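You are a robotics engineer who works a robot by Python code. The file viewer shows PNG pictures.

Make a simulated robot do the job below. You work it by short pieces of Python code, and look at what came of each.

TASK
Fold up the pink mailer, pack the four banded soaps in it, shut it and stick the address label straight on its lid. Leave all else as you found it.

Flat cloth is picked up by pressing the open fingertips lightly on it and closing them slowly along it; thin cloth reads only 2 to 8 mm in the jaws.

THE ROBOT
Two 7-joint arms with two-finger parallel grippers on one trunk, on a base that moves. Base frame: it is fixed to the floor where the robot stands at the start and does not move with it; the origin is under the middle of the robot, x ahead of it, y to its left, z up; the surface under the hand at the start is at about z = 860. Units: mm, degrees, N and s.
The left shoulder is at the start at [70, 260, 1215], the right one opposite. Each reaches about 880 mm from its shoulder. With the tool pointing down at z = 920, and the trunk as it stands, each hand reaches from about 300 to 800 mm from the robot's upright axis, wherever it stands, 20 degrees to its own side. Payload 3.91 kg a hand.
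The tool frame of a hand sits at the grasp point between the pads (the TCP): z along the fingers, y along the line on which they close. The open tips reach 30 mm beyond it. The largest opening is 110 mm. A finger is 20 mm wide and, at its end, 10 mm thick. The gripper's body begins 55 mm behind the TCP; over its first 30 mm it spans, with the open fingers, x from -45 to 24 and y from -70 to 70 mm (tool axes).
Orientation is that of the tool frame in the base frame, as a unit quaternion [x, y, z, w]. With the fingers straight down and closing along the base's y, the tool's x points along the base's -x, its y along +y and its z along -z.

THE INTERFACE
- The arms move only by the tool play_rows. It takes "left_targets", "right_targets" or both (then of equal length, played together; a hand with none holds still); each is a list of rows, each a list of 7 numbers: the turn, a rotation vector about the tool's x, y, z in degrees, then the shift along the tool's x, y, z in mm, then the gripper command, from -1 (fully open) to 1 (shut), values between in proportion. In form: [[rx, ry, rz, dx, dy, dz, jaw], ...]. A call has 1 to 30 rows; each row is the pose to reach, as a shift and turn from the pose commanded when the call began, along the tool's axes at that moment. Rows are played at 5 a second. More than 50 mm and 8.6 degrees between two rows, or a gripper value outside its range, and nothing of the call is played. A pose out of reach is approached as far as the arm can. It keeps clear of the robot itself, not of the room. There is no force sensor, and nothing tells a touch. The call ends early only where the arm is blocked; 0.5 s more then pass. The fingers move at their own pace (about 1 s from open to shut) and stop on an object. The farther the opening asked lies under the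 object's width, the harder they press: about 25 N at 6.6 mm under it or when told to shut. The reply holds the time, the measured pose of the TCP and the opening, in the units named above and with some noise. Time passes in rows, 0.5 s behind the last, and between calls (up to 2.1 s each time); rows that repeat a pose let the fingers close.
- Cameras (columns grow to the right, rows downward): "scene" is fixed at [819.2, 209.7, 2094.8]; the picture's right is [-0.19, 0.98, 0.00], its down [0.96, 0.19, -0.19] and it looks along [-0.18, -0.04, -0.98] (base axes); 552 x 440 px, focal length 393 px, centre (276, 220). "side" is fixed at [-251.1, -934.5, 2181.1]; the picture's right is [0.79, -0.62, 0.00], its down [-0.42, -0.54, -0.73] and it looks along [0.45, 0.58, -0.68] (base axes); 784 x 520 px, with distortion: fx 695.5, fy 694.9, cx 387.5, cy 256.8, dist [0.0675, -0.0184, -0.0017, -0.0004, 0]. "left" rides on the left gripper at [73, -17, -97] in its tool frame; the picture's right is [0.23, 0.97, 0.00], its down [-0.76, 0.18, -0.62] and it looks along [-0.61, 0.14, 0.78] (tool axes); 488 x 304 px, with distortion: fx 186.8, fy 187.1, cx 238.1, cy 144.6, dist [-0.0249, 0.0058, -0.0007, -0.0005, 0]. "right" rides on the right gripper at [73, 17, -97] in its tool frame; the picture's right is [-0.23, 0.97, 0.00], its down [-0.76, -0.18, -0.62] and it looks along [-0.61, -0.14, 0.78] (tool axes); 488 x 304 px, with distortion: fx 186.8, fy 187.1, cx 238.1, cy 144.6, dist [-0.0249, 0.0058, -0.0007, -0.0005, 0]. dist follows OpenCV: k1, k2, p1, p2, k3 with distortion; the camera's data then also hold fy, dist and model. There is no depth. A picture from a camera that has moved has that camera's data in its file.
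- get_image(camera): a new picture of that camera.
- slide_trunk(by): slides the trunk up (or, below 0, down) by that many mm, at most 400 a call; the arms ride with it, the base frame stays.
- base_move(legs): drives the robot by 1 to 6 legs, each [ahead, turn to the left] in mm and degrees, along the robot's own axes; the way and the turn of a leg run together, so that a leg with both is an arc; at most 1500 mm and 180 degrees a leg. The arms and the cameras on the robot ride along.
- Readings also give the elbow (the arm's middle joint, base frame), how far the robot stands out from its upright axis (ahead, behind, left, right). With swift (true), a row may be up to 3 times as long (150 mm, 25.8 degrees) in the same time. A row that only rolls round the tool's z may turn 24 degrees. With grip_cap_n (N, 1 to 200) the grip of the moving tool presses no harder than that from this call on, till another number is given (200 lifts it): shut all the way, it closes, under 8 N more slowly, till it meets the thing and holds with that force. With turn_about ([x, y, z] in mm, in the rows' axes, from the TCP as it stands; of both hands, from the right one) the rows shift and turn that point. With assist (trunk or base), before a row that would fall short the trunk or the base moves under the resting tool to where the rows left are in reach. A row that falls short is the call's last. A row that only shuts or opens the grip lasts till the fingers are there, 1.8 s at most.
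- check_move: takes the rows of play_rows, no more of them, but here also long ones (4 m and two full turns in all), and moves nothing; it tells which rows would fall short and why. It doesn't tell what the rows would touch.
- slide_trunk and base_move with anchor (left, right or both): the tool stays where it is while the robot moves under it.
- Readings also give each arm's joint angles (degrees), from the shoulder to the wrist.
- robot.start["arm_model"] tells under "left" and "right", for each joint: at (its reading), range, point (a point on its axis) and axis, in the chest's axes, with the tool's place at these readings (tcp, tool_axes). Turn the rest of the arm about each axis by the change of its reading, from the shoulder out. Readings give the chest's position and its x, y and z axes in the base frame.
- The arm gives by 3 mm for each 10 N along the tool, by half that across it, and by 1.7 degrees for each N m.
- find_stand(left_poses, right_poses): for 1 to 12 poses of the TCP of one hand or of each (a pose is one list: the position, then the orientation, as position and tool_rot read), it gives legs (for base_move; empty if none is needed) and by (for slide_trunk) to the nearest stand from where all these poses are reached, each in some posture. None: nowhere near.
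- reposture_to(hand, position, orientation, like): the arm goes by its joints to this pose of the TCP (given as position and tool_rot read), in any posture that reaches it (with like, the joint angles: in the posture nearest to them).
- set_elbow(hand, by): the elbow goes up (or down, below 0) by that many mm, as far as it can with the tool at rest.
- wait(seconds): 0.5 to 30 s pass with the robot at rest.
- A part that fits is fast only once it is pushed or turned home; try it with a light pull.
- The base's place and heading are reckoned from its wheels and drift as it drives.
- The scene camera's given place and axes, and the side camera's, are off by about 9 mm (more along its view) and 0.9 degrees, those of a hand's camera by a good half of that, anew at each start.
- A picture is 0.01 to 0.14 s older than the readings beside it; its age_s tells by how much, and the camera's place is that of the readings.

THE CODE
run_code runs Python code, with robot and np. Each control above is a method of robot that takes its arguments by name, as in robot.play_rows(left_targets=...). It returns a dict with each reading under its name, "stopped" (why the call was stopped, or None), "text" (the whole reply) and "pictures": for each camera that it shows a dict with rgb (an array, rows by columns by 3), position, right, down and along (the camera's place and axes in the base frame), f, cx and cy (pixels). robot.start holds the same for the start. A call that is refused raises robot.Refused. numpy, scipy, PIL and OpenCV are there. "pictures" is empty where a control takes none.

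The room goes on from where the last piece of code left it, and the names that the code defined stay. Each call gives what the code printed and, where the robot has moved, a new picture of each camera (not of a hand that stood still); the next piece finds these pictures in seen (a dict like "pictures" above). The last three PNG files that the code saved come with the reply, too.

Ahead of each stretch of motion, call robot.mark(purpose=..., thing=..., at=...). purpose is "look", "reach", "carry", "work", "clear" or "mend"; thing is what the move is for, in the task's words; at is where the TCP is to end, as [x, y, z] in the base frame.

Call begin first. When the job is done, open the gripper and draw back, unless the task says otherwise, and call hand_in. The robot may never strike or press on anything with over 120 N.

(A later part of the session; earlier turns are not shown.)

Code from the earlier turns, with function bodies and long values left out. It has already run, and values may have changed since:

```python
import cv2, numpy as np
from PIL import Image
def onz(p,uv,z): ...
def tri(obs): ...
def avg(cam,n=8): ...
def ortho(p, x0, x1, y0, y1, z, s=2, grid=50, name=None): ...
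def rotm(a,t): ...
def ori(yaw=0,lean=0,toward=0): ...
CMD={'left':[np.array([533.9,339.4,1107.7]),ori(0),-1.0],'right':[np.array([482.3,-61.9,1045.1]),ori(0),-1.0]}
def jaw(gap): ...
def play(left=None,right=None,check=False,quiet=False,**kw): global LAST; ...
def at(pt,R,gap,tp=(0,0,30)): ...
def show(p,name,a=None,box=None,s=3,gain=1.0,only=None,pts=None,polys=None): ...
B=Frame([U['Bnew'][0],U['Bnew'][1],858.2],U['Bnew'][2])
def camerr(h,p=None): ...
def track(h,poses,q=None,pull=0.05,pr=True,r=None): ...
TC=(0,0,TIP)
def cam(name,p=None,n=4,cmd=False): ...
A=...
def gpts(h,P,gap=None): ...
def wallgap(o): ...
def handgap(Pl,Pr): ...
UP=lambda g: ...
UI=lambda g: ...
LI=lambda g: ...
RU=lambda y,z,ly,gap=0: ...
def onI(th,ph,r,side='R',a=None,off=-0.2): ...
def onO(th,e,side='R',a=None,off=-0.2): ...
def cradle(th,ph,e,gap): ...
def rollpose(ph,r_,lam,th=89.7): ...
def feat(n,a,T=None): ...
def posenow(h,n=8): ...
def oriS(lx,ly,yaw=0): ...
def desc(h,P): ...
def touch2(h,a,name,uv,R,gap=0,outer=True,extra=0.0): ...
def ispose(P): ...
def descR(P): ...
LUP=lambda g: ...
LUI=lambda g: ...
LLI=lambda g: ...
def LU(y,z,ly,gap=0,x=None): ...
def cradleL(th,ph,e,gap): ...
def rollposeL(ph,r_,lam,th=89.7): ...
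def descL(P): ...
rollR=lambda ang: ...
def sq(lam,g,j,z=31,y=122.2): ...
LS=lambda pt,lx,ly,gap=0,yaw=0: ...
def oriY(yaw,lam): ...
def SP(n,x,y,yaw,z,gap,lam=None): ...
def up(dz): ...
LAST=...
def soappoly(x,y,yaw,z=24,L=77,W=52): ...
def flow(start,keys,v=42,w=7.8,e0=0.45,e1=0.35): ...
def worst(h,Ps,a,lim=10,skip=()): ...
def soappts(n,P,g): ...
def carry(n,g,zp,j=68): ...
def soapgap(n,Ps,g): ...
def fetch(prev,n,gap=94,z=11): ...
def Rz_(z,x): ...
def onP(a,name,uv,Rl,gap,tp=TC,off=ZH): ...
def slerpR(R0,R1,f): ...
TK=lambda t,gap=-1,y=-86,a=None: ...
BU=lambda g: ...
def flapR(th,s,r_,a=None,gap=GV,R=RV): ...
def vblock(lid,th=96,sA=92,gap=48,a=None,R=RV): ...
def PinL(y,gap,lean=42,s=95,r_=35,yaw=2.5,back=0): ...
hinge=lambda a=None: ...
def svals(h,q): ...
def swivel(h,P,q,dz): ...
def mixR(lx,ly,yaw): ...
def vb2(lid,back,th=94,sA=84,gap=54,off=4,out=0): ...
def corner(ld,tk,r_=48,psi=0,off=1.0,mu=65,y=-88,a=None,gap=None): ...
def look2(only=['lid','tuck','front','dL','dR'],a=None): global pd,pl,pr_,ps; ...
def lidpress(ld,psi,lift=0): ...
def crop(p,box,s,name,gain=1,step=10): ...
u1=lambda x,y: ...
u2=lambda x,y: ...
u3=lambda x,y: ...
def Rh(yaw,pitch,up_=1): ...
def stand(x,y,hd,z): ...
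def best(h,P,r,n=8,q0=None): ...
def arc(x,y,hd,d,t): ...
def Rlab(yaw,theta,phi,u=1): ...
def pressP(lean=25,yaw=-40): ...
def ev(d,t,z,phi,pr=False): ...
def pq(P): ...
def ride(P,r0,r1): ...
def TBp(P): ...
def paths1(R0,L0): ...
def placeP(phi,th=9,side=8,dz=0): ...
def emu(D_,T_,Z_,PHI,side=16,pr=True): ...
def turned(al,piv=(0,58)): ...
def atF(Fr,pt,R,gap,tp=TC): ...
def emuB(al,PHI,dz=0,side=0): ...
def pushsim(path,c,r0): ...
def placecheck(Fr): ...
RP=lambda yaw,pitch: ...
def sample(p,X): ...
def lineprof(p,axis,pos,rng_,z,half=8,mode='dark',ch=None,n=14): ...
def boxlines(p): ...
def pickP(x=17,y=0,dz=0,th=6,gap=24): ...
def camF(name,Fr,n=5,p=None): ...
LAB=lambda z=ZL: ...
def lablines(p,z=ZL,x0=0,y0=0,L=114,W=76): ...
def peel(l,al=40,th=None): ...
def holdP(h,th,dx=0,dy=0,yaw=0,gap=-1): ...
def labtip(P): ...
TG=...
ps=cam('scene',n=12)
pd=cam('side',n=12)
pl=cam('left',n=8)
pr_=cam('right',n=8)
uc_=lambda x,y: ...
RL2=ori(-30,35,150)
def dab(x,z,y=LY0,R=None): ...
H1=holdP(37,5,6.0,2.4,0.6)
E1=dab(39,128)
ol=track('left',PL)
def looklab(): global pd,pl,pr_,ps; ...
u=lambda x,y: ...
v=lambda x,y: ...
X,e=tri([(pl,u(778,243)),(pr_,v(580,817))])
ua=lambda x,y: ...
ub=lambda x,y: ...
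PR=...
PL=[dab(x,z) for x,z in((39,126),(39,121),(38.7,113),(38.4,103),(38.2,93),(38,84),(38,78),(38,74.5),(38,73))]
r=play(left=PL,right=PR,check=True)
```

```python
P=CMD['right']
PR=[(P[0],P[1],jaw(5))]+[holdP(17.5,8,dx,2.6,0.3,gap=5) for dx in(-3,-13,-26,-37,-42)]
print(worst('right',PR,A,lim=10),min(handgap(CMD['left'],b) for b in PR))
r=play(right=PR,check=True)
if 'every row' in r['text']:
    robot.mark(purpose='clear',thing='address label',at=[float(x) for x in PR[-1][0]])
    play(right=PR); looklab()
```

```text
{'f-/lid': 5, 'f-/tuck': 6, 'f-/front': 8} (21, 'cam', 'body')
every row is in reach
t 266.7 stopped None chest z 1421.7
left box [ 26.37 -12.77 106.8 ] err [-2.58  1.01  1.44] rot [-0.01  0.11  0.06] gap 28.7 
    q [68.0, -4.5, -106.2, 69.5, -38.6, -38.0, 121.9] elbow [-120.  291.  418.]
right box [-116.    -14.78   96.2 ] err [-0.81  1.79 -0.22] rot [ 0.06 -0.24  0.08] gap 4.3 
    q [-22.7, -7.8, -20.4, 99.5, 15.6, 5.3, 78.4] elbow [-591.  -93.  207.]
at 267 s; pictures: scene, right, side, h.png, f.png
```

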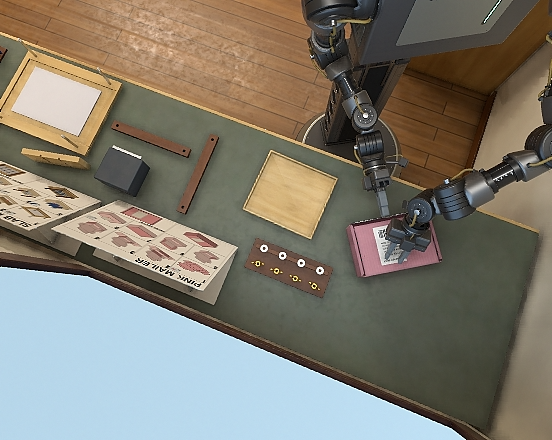

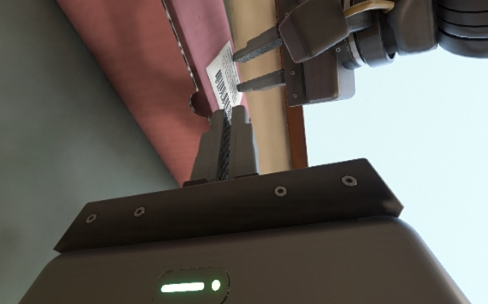

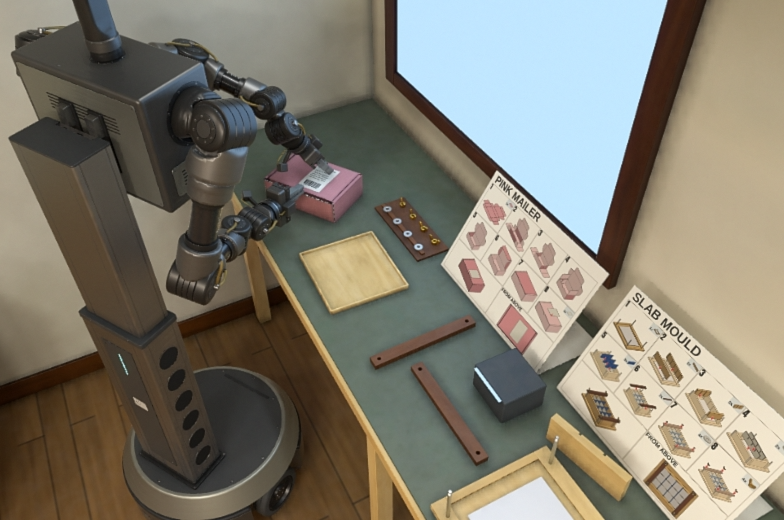

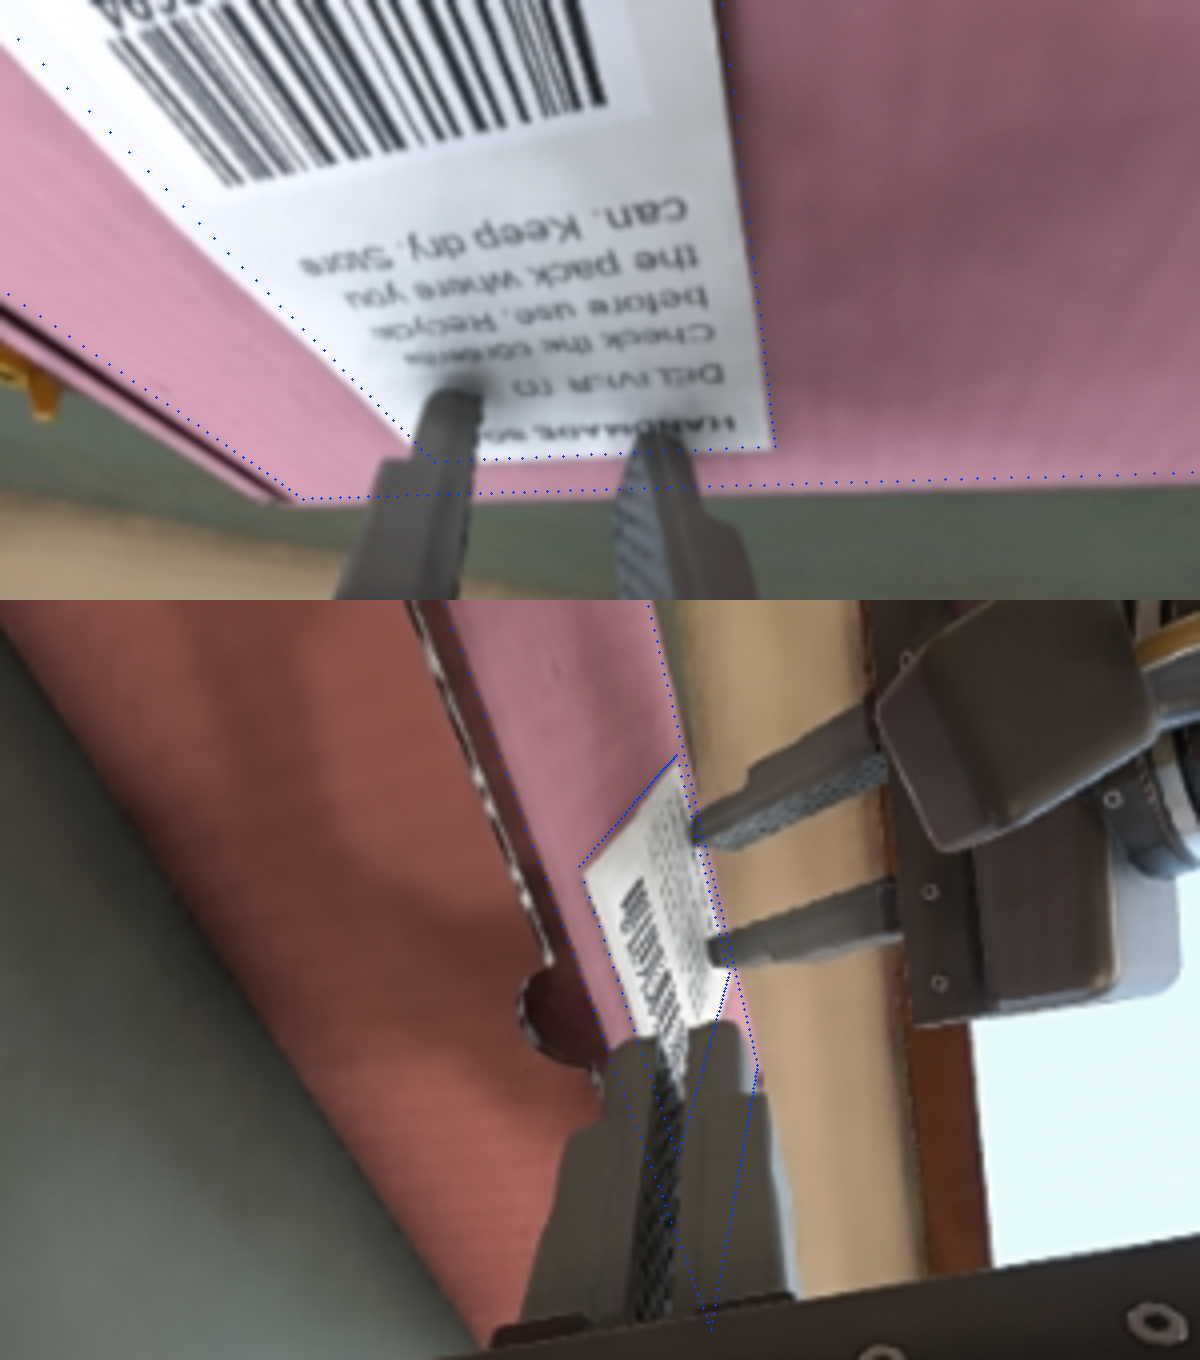

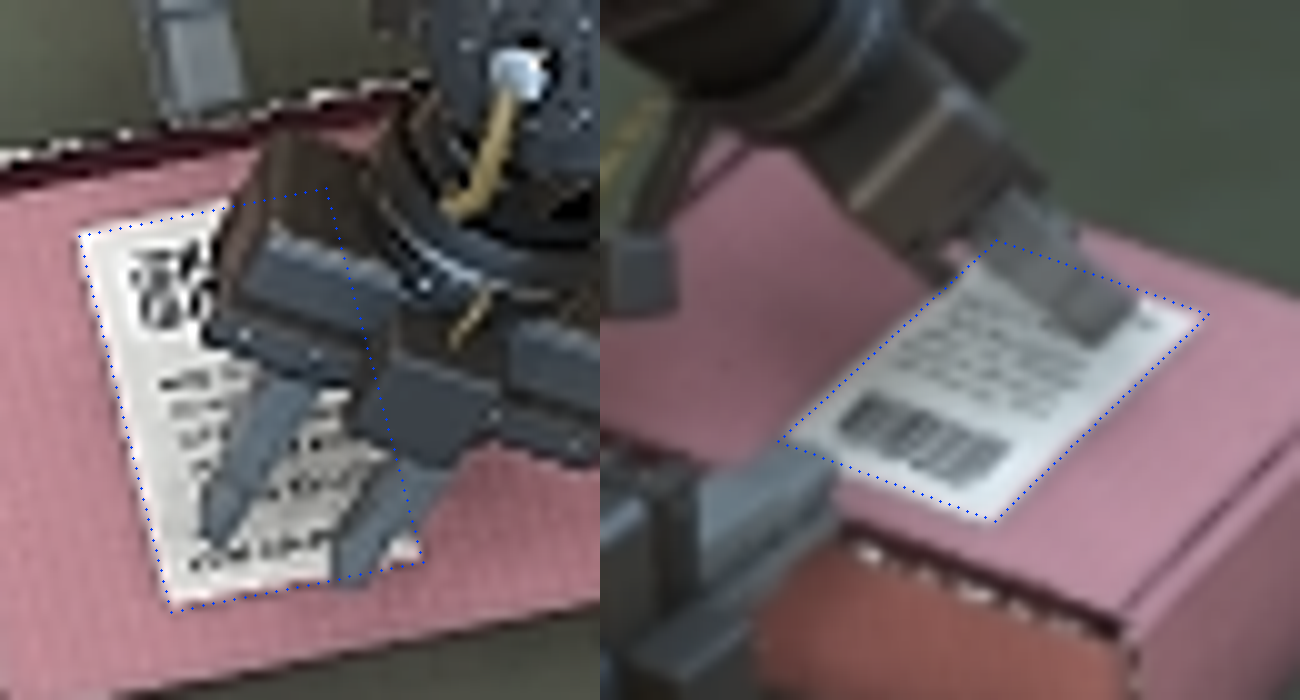

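```python
ER=holdP(75,12,-70,-150,-4,gap=85)
PR=flow(CMD['right'],[holdP(24,8,-62,-18,0,gap=8),holdP(50,10,-70,-85,-2,gap=40),ER],v=34,w=5)
PL=[dab(38,72),dab(38,71.2)]
o=track('right',PR); print(len(PR),worst('right',PR,A,lim=15),min(handgap(CMD['left'],b) for b in PR),[min((round(v[:,2].min()),k) for k,v in gpts('right',P).items()) for P in PR],TBp(ER))
r=play(left=PL,right=PR,check=True)
if 'every row' in r['text']:
    robot.mark(purpose='clear',thing='address label (right hand away, left keeps pressing)',at=[float(x) for x in ER[0]])
    play(left=PL,right=PR); looklab()
```

```text
right maxerr 0.0 min margin [ 37.  17. 126.  23.  67. 102.  81.] end q [-29.   9. -13. 121.  17. -13.  91.] elbow [-632. -203.  220.] max elbow y -102
7 {} (42, 'cam', 'f+') [(51, 'body'), (58, 'body'), (71, 'body'), (85, 'body'), (98, 'body'), (99, 'f-'), (99, 'f-')] [  14. -271.  149.]
every row is in reach
t 269.4 stopped None chest z 1422.4
left box [ 26.19 -13.23 104.1 ] err [-2.76  0.54  0.54] rot [ 0.04 -0.04  0.09] gap 28.7 
    q [67.8, -4.7, -106.4, 69.0, -38.2, -38.0, 121.6] elbow [-119.  294.  416.]
right box [-141.8  -166.94  156.4 ] err [ 0.92 -0.16  0.24] rot [ 0.25 -0.38  0.22] gap 85.4 
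    q [-29.1, 6.2, -9.8, 120.5, 13.5, -12.6, 90.7] elbow [-636. -188.  222.]
at 269 s; pictures: scene, right, side, h.png, f.png
```

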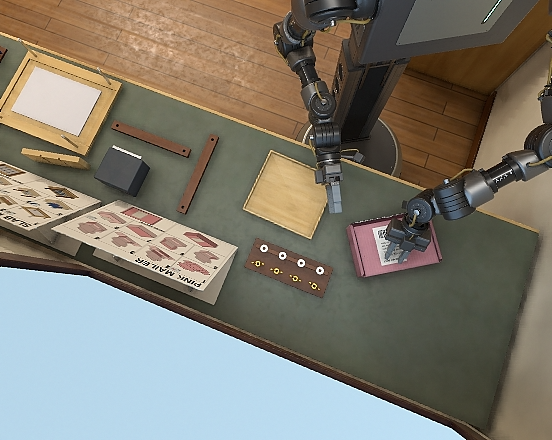

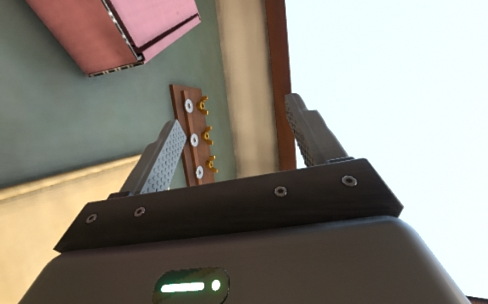

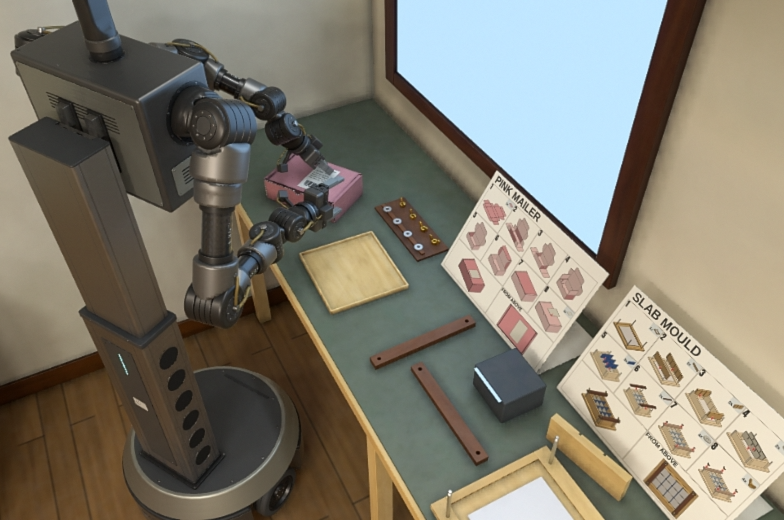

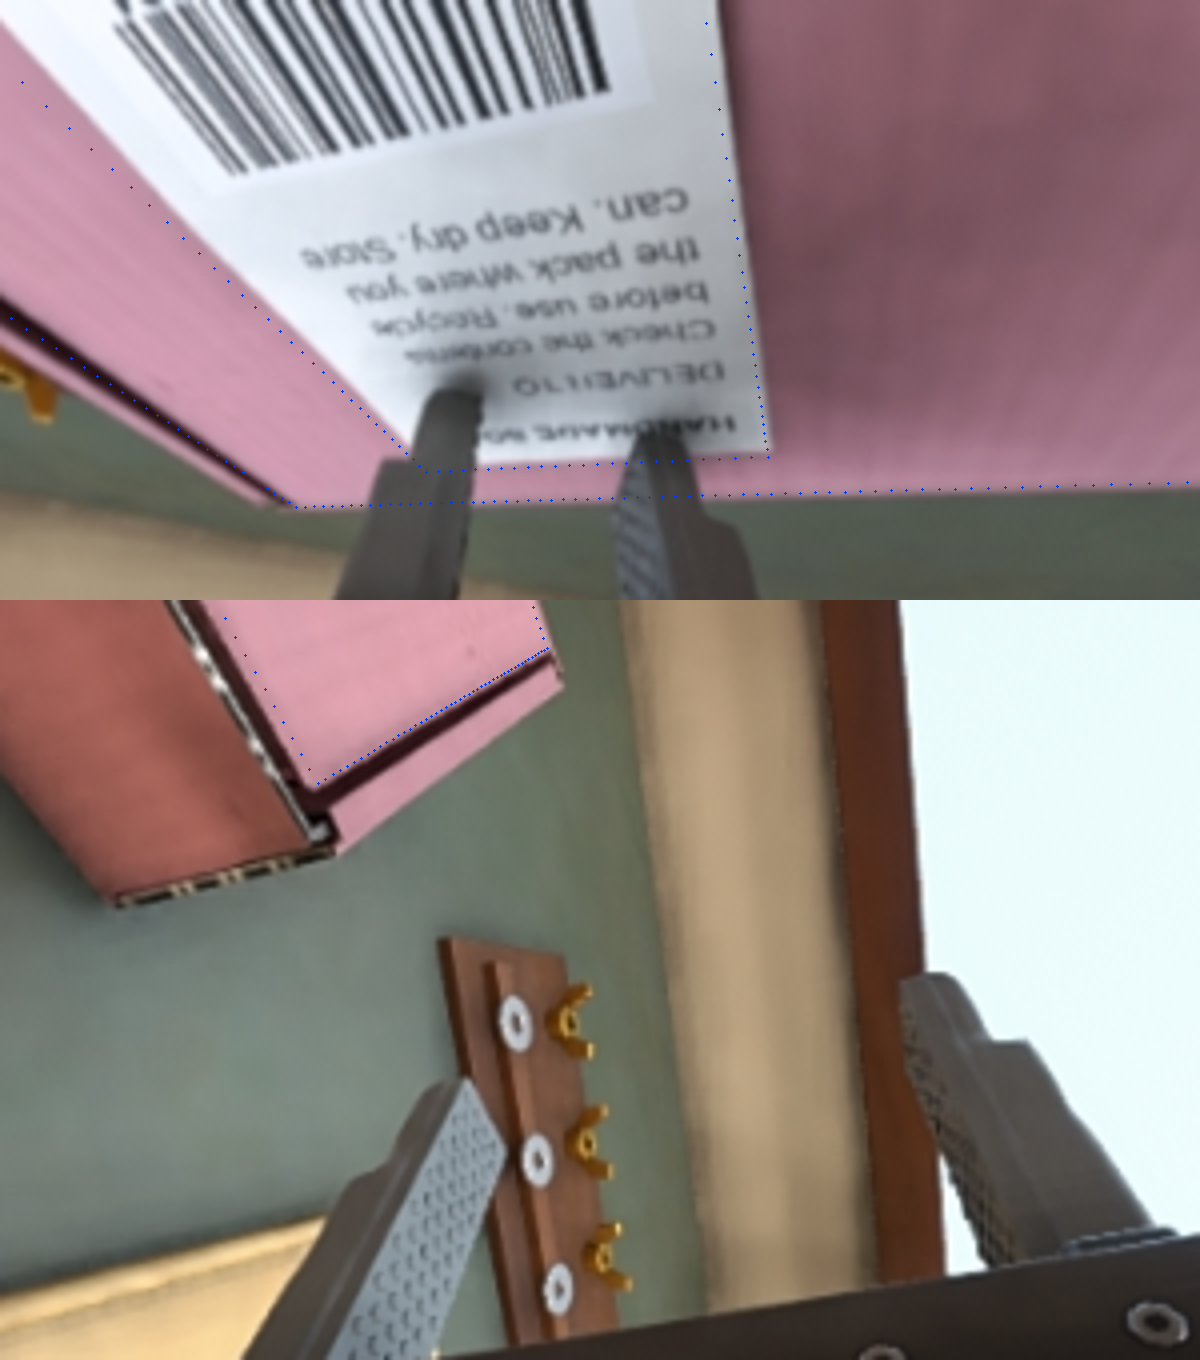

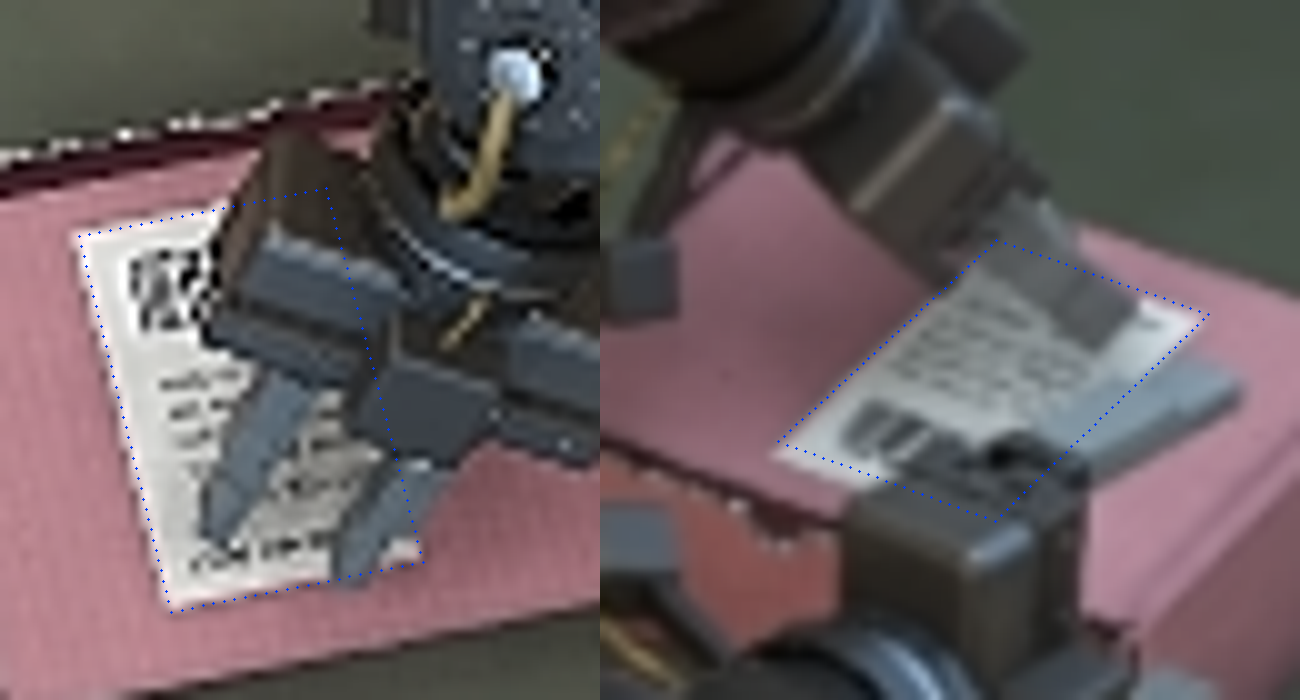

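```python
RL3=rotm([0,1,0],np.radians(-2))@RL2
zl=lambda x:74.4-(77-x)/151*5.3
def hop(x0,x1,pen=2.7):
    return [dab(x,z,R=RL3) for x,z in((x0-1,zl(x0)+3.5),(x0+(x1-x0)*0.35,zl(x0)+9),(x0+(x1-x0)*0.82,zl(x1)+8),(x1,zl(x1)+2.5),(x1,zl(x1)-1.3),(x1,zl(x1)-pen))]
PL=hop(38,1)
print(min(handgap(a,CMD['right']) for a in PL+hop(1,-37)))
r=play(left=PL,check=True)
if 'every row' in r['text']:
    robot.mark(purpose='work',thing='address label (press its middle)',at=[float(x) for x in PL[-1][0]])
    play(left=PL); looklab()
```

```text
(89, 'wrist', 'cam')
every row is in reach
t 270.9 stopped None chest z 1422.0
left box [ -9.98 -12.7  104.4 ] err [-0.81  1.08  3.34] rot [-0.23 -0.16  0.19] gap 28.0 
    q [66.9, -3.6, -108.0, 77.6, -38.5, -46.4, 125.8] elbow [-120.  297.  406.]
right box [-141.67 -166.89  155.9 ] err [ 1.05 -0.11 -0.26] rot [ 0.26 -0.27  0.1 ] gap 85.4 
    q [-29.1, 6.2, -9.8, 120.7, 13.5, -12.8, 90.6] elbow [-633. -189.  218.]
at 271 s; pictures: scene, left, side, h.png, f.png
```

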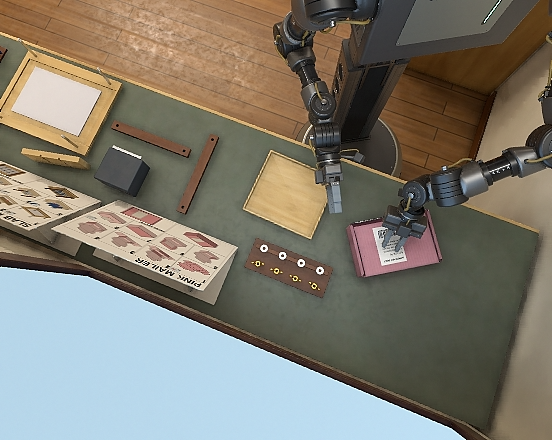

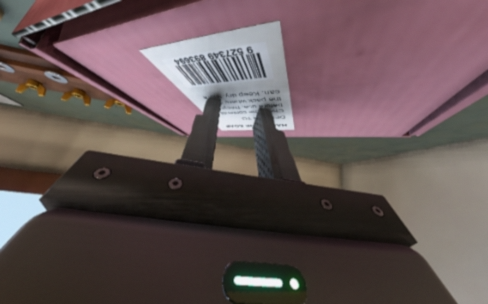

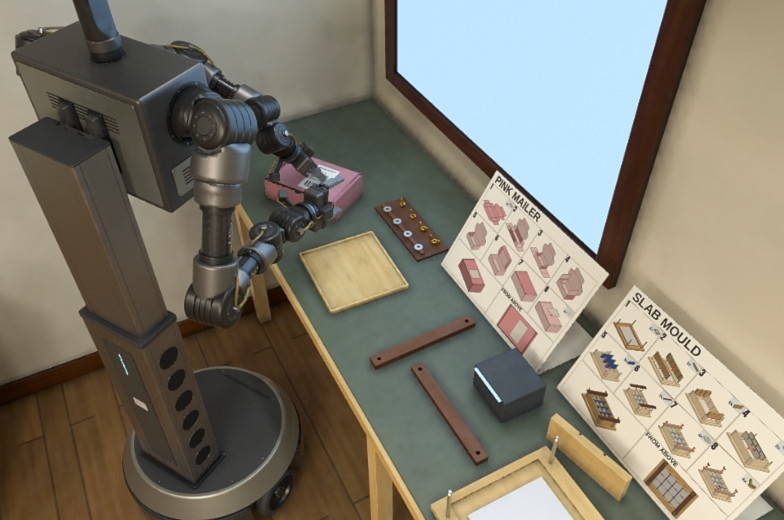

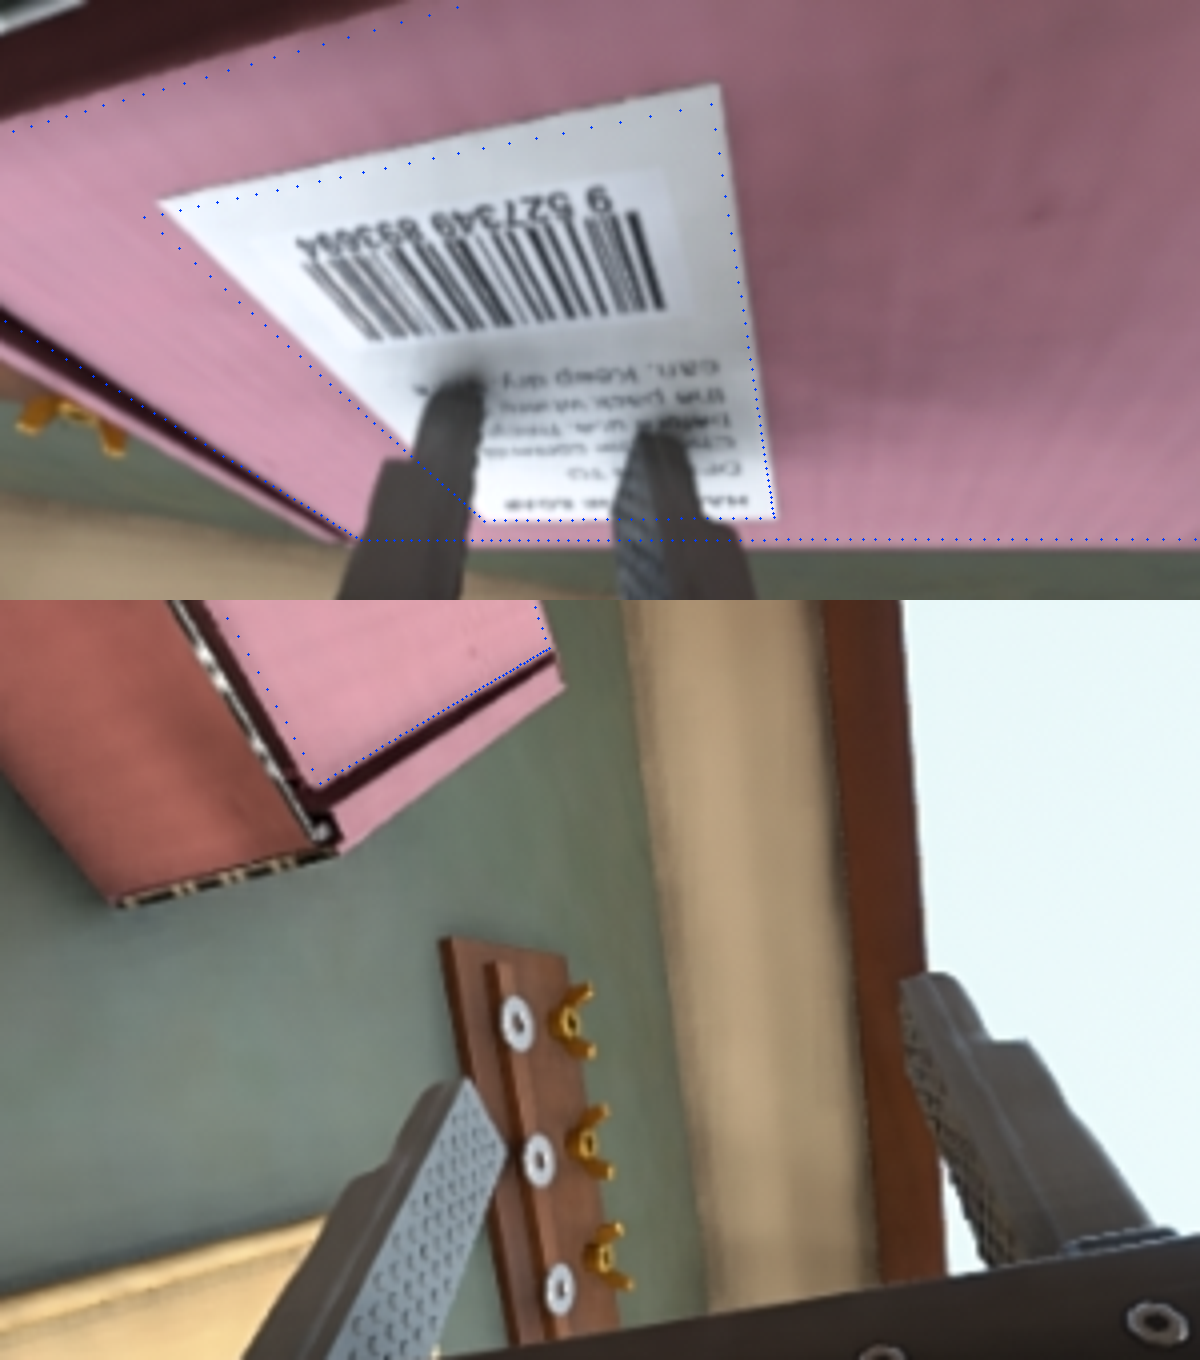

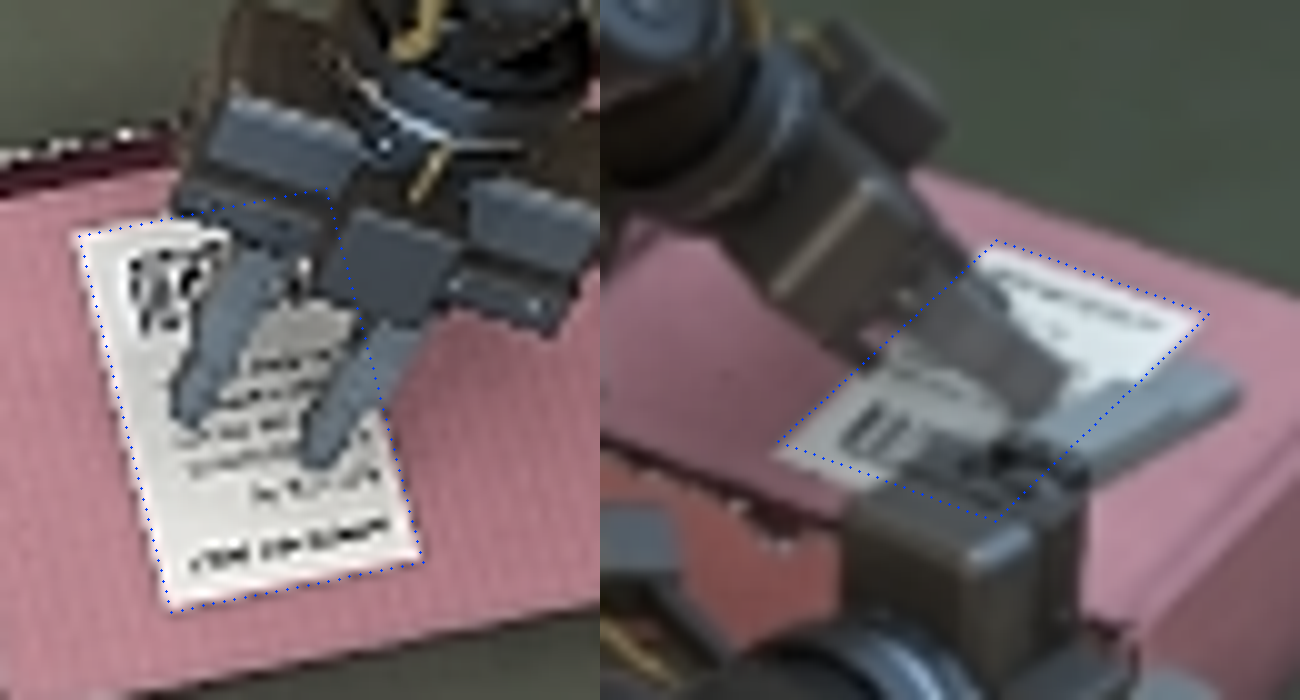

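```python
PL=hop(1,-37.5)
r=play(left=PL,check=True)
if 'every row' in r['text']:
    robot.mark(purpose='work',thing='address label (press its near end)',at=[float(x) for x in PL[-1][0]])
    play(left=PL); looklab()
```

```text
every row is in reach
t 272.6 stopped None chest z 1422.8
left box [-48.18 -12.64 102.  ] err [-0.51  1.13  2.3 ] rot [-0.23 -0.16  0.19] gap 28.0 
    q [65.1, -3.4, -107.8, 83.7, -41.9, -52.5, 130.1] elbow [-127.  297.  397.]
right box [-141.85 -166.81  156.  ] err [ 0.86 -0.03 -0.16] rot [ 0.31 -0.34  0.15] gap 85.4 
    q [-29.1, 6.2, -9.8, 120.5, 13.5, -12.6, 90.7] elbow [-633. -188.  220.]
at 273 s; pictures: scene, left, side, h.png, f.png
```

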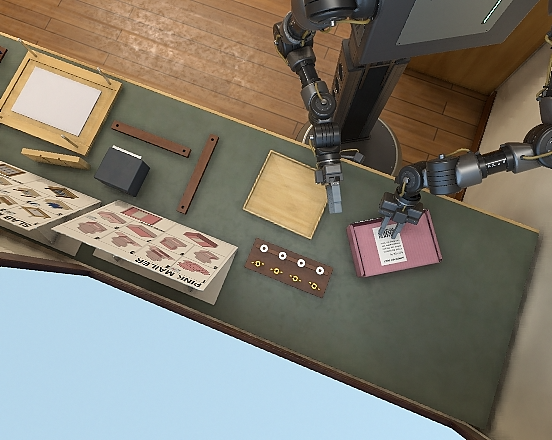

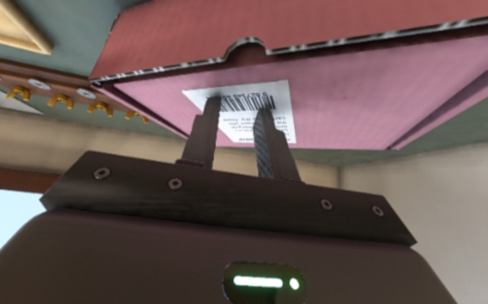

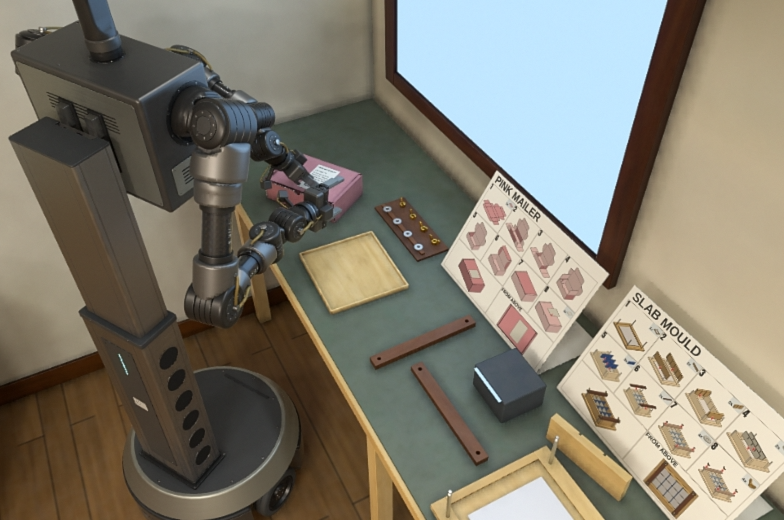

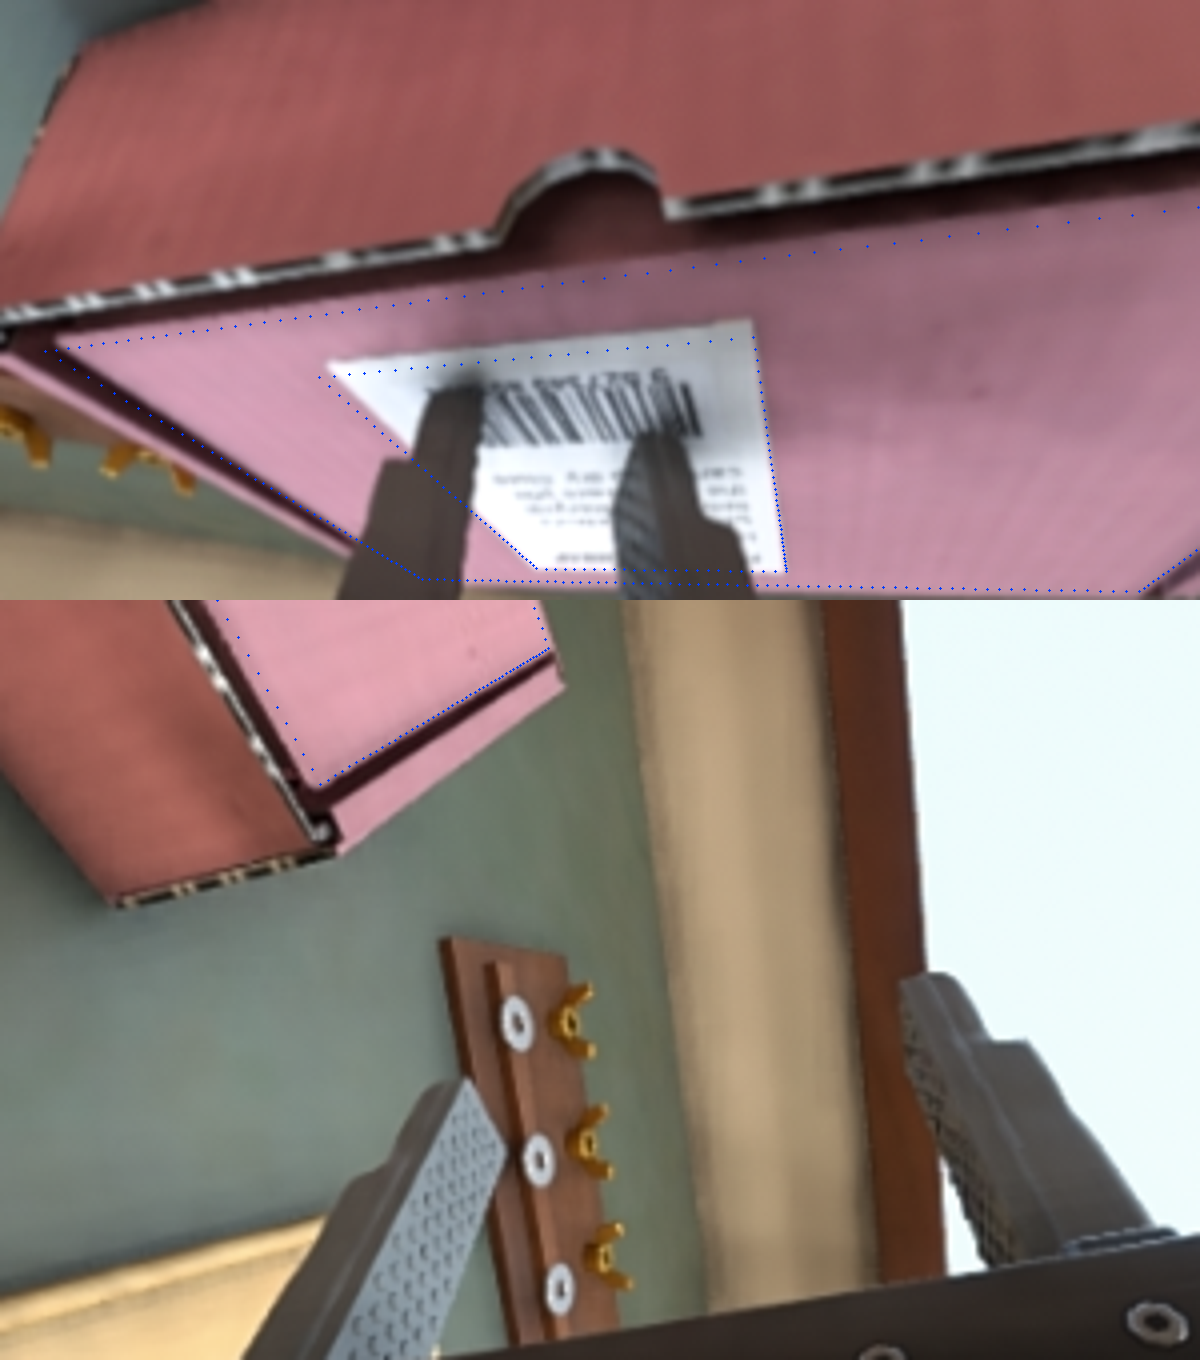

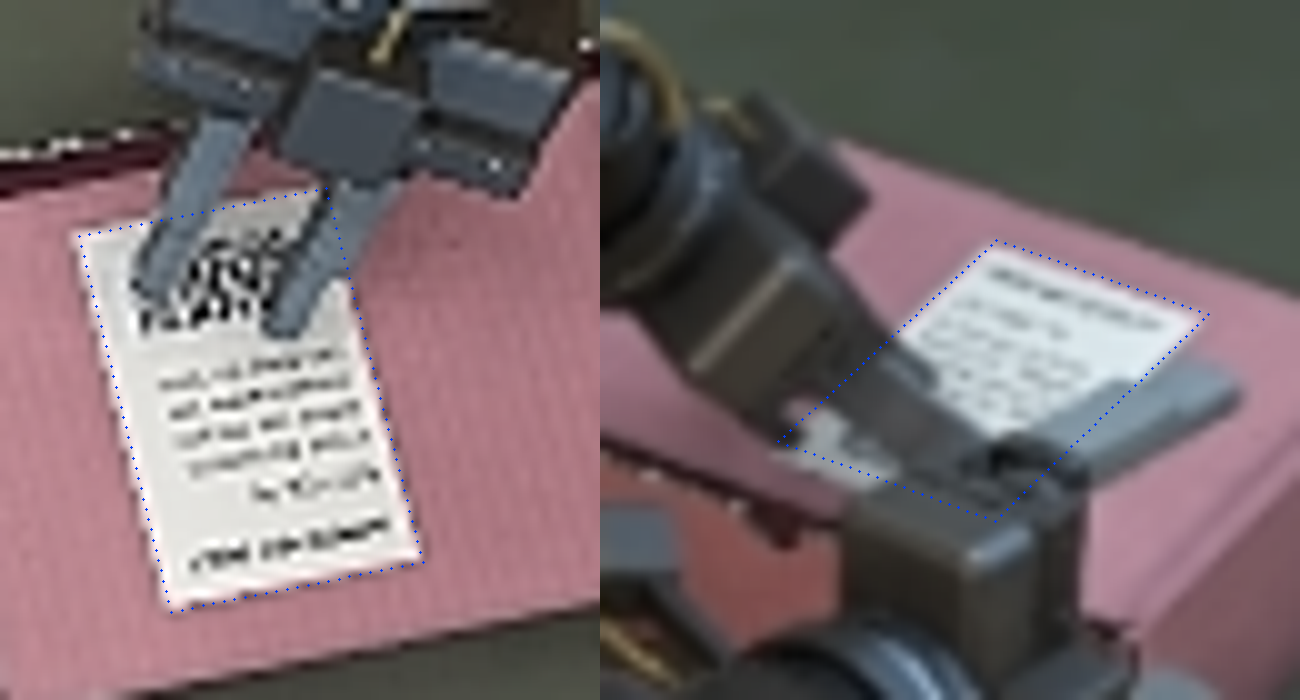

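```python
print(LAST['time'],desc('left',CMD['left']),'|',desc('right',CMD['right']))
camerr('left'); camerr('right')
S=CMD['left']
EL=at([-35,55,195],ori(-48,26,132),85,TC)
PL=flow(S,[dab(-38,88,R=RL3),at([-38,8,140],B.R.T@slerpR(S[1],EL[1],0.5),55,TC),EL],v=32,w=5)
ol=track('left',PL); print(len(PL),wallgap(ol),worst('left',PL[1:],A,lim=25),min(handgap(a,CMD['right']) for a in PL))
r=play(left=PL,check=True)
```

```text
272.6 tipc [-30.6 -23.1  73.7] z-axis [ 0.53 -0.29 -0.8 ] y-axis [0.5  0.87 0.02] gap 28 | tipc [-111.  -169.   149.4] z-axis [ 0.98 -0.07 -0.21] y-axis [ 0.21 -0.01  0.98] gap 85
left camerr [0.35 1.49 3.5 ] [-0.29 -0.33  0.15]
right camerr [-0.27  0.56  0.1 ] [ 0.38 -0.38  0.05]
left maxerr 0.0 min margin [94. 20. 42. 41. 15. 60. 42.] end q [ 76.  10. -91. 103. -69. -32. 128.] elbow [-93. 387. 474.] max elbow y 387
8 [96, 300, 336] {'f+/lid': 24, 'f-/lid': 23} (91, 'body', 'cam')
every row is in reach
at 273 s; pictures: scene, side
```

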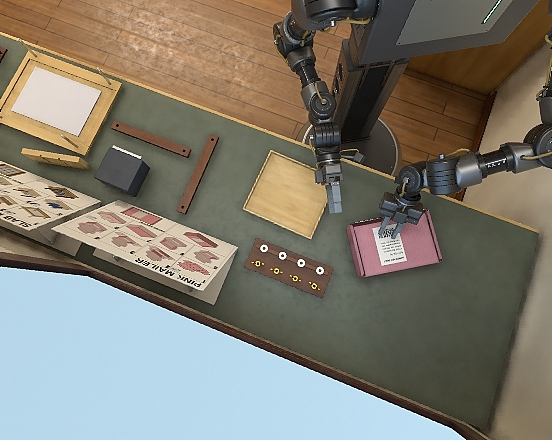

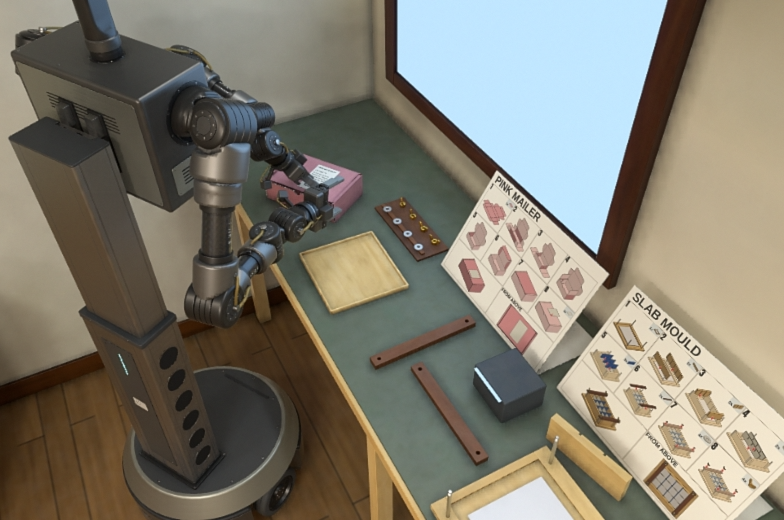

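```python
EL=at([-50,65,195],ori(-48,30,132),85,TC)
PL=flow(S,[dab(-38,88,R=RL3),at([-42,10,140],B.R.T@slerpR(S[1],EL[1],0.5),55,TC),EL],v=32,w=5)
ol=track('left',PL); print(len(PL),wallgap(ol))
r=play(left=PL,check=True)
if 'every row' in r['text'] and wallgap(ol)[0]>50:
    robot.mark(purpose='clear',thing='pink mailer with its label',at=[float(x) for x in EL[0]])
    play(left=PL)
pl=cam('left',n=8); pr_=cam('right',n=6); ps=cam('scene',n=12); pd=cam('side',n=12)
boxlines(ps)
for nm,p in(('scene',ps),('left',pl)):
    g=[0,1,0]
    print(nm,'L',np.round(lineprof(p,1,19,(-50,48),72,half=7,mode=-1,ch=g,n=10),2),'R',np.round(lineprof(p,1,-57,(-50,48),72,half=7,mode=1,ch=g,n=10),2),
          'near',np.round(lineprof(p,0,-58,(-50,12),70,half=7,mode=1,ch=g,n=8),2),'far',np.round(lineprof(p,0,56,(-50,12),73.6,half=7,mode=-1,ch=g,n=8),2))
a=ortho(ps,-110,110,-150,150,72,s=2.2,grid=50); b=ortho(pl,-110,110,-150,150,72,s=2.2,grid=50); Image.fromarray(np.hstack([a,b])).save('o.png')
show(pl,'l.png',None,box=(60,0,400,150),s=4,gain=1.1)
```

```text
left maxerr 0.0 min margin [95. 20. 42. 34. 18. 60. 42.] end q [ 75.  14. -92. 110. -66. -37. 129.] elbow [-98. 410. 464.] max elbow y 410
8 [79, 292, 332]
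every row is in reach
t 274.6 stopped None chest z 1422.1
left box [-62.21  79.61 221.4 ] err [-1.33  2.54 -1.75] rot [-0.11  0.23 -0.13] gap 85.3 
    q [78.9, 13.4, -97.9, 110.4, -60.9, -35.5, 130.9] elbow [-88. 407. 485.]
right box [-142.34 -165.87  155.5 ] err [ 0.38  0.91 -0.66] rot [ 0.31 -0.34  0.15] gap 85.4 
    q [-29.1, 6.2, -9.8, 120.9, 13.5, -12.9, 90.6] elbow [-636. -189.  217.]
seam R [-112.28    0.21    0.13] seam L [111.28   0.34   0.14]
front edge [-73.56   0.02   0.11] back edge [77.01 -0.02  0.07]
scene L [18.63  0.46  0.09] R [-57.68   0.38   0.06] near [-59.9    0.37   0.24] far [54.52 -0.09  0.13]
left L [18.68 -0.86  0.03] R [-57.74  -1.63   0.04] near [-59.9   -0.1    0.05] far [54.24 -0.07  0.14]
at 275 s; pictures: scene, left, side, o.png, l.png
```

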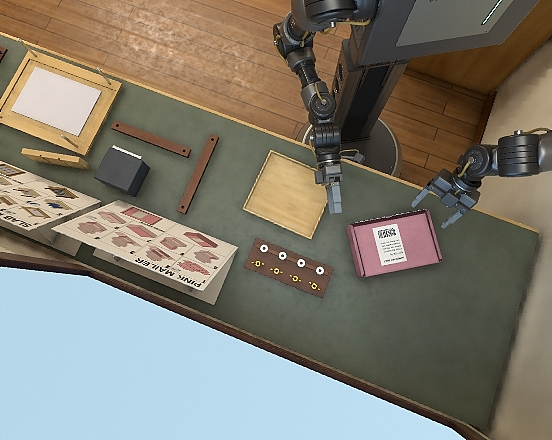

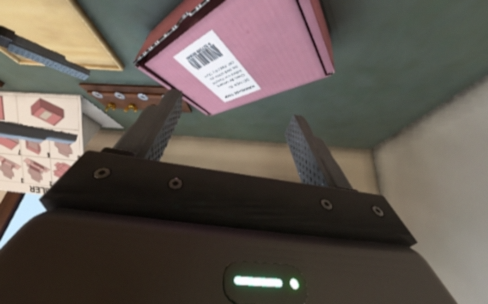

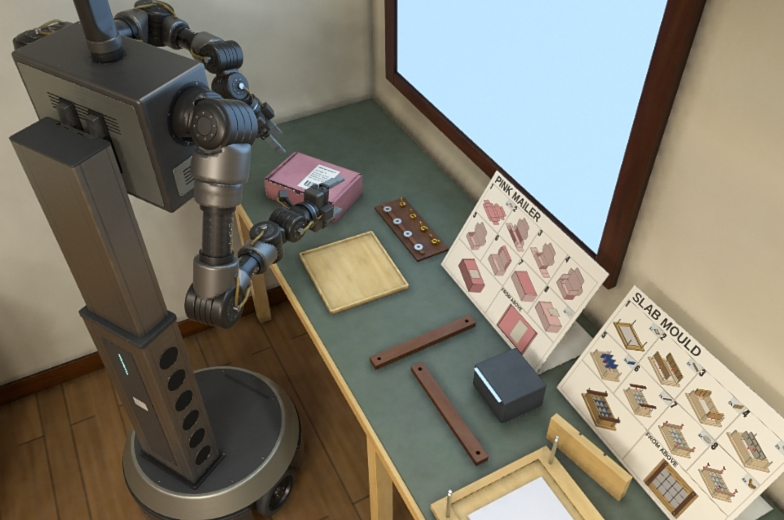

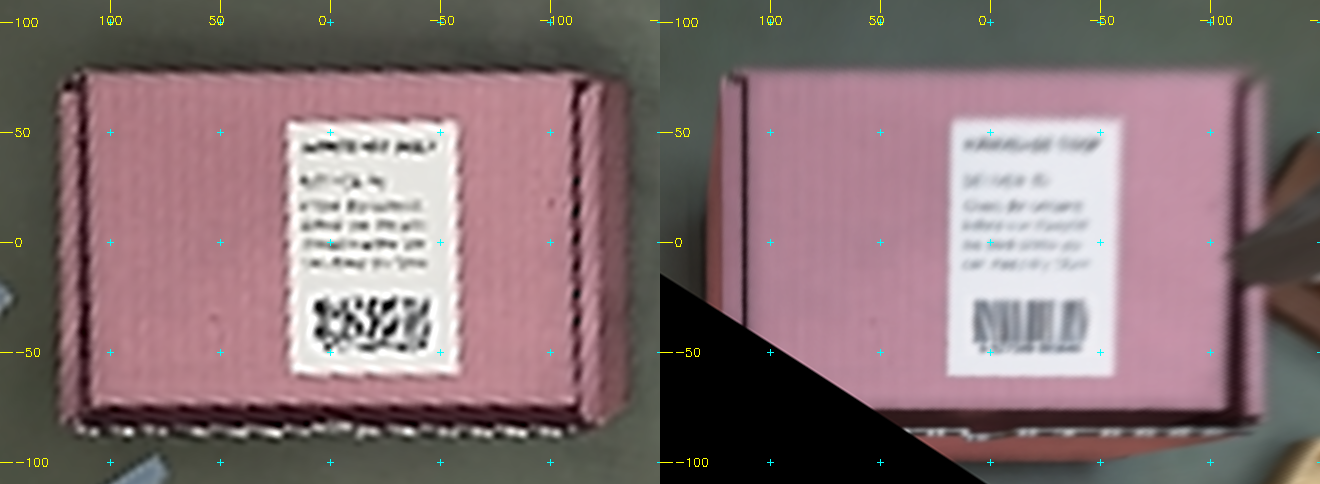

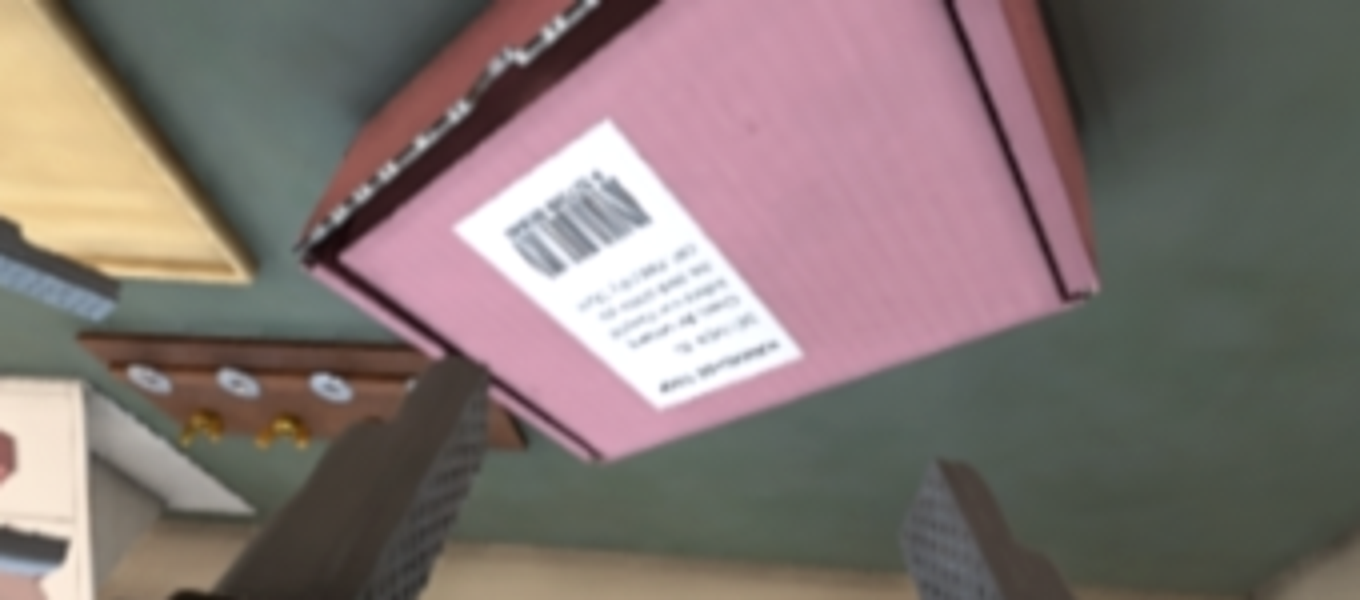

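```python
s0=robot.start['pictures']['scene']['rgb']; s1=avg('scene',6)['rgb']
d0=robot.start['pictures']['side']['rgb']; d1=avg('side',6)['rgb']
Image.fromarray(np.hstack([s0,s1])).resize((1656,660),Image.BICUBIC).save('cmp.png')
Image.fromarray(np.hstack([d0,d1])).save('cmp2.png')
g=lambda im:cv2.cvtColor(im,cv2.COLOR_RGB2GRAY).astype(np.float32)
for k,(x0,y0,x1,y1) in dict(board=(243,236,336,300),bar1=(108,118,150,145),bar2=(176,170,208,218),dispenser=(92,168,150,200),mould=(2,50,110,150),card=(60,200,235,300),tray=(240,148,300,225)).items():
    m=cv2.matchTemplate(g(s1)[max(y0-12,0):y1+12,max(x0-12,0):x1+12],g(s0)[y0:y1,x0:x1],cv2.TM_CCOEFF_NORMED); _,v,_,(u,w)=cv2.minMaxLoc(m)
    print(k,'shift px',u-min(12,x0),w-min(12,y0),'match %.2f'%v)
```

```text
board shift px 0 0 match 0.97
bar1 shift px 0 0 match 0.58
bar2 shift px 0 0 match 0.96
dispenser shift px 0 0 match 0.51
mould shift px 0 0 match 0.89
card shift px 0 0 match 0.99
tray shift px -1 0 match 0.68
at 275 s; pictures: cmp.png, cmp2.png
```

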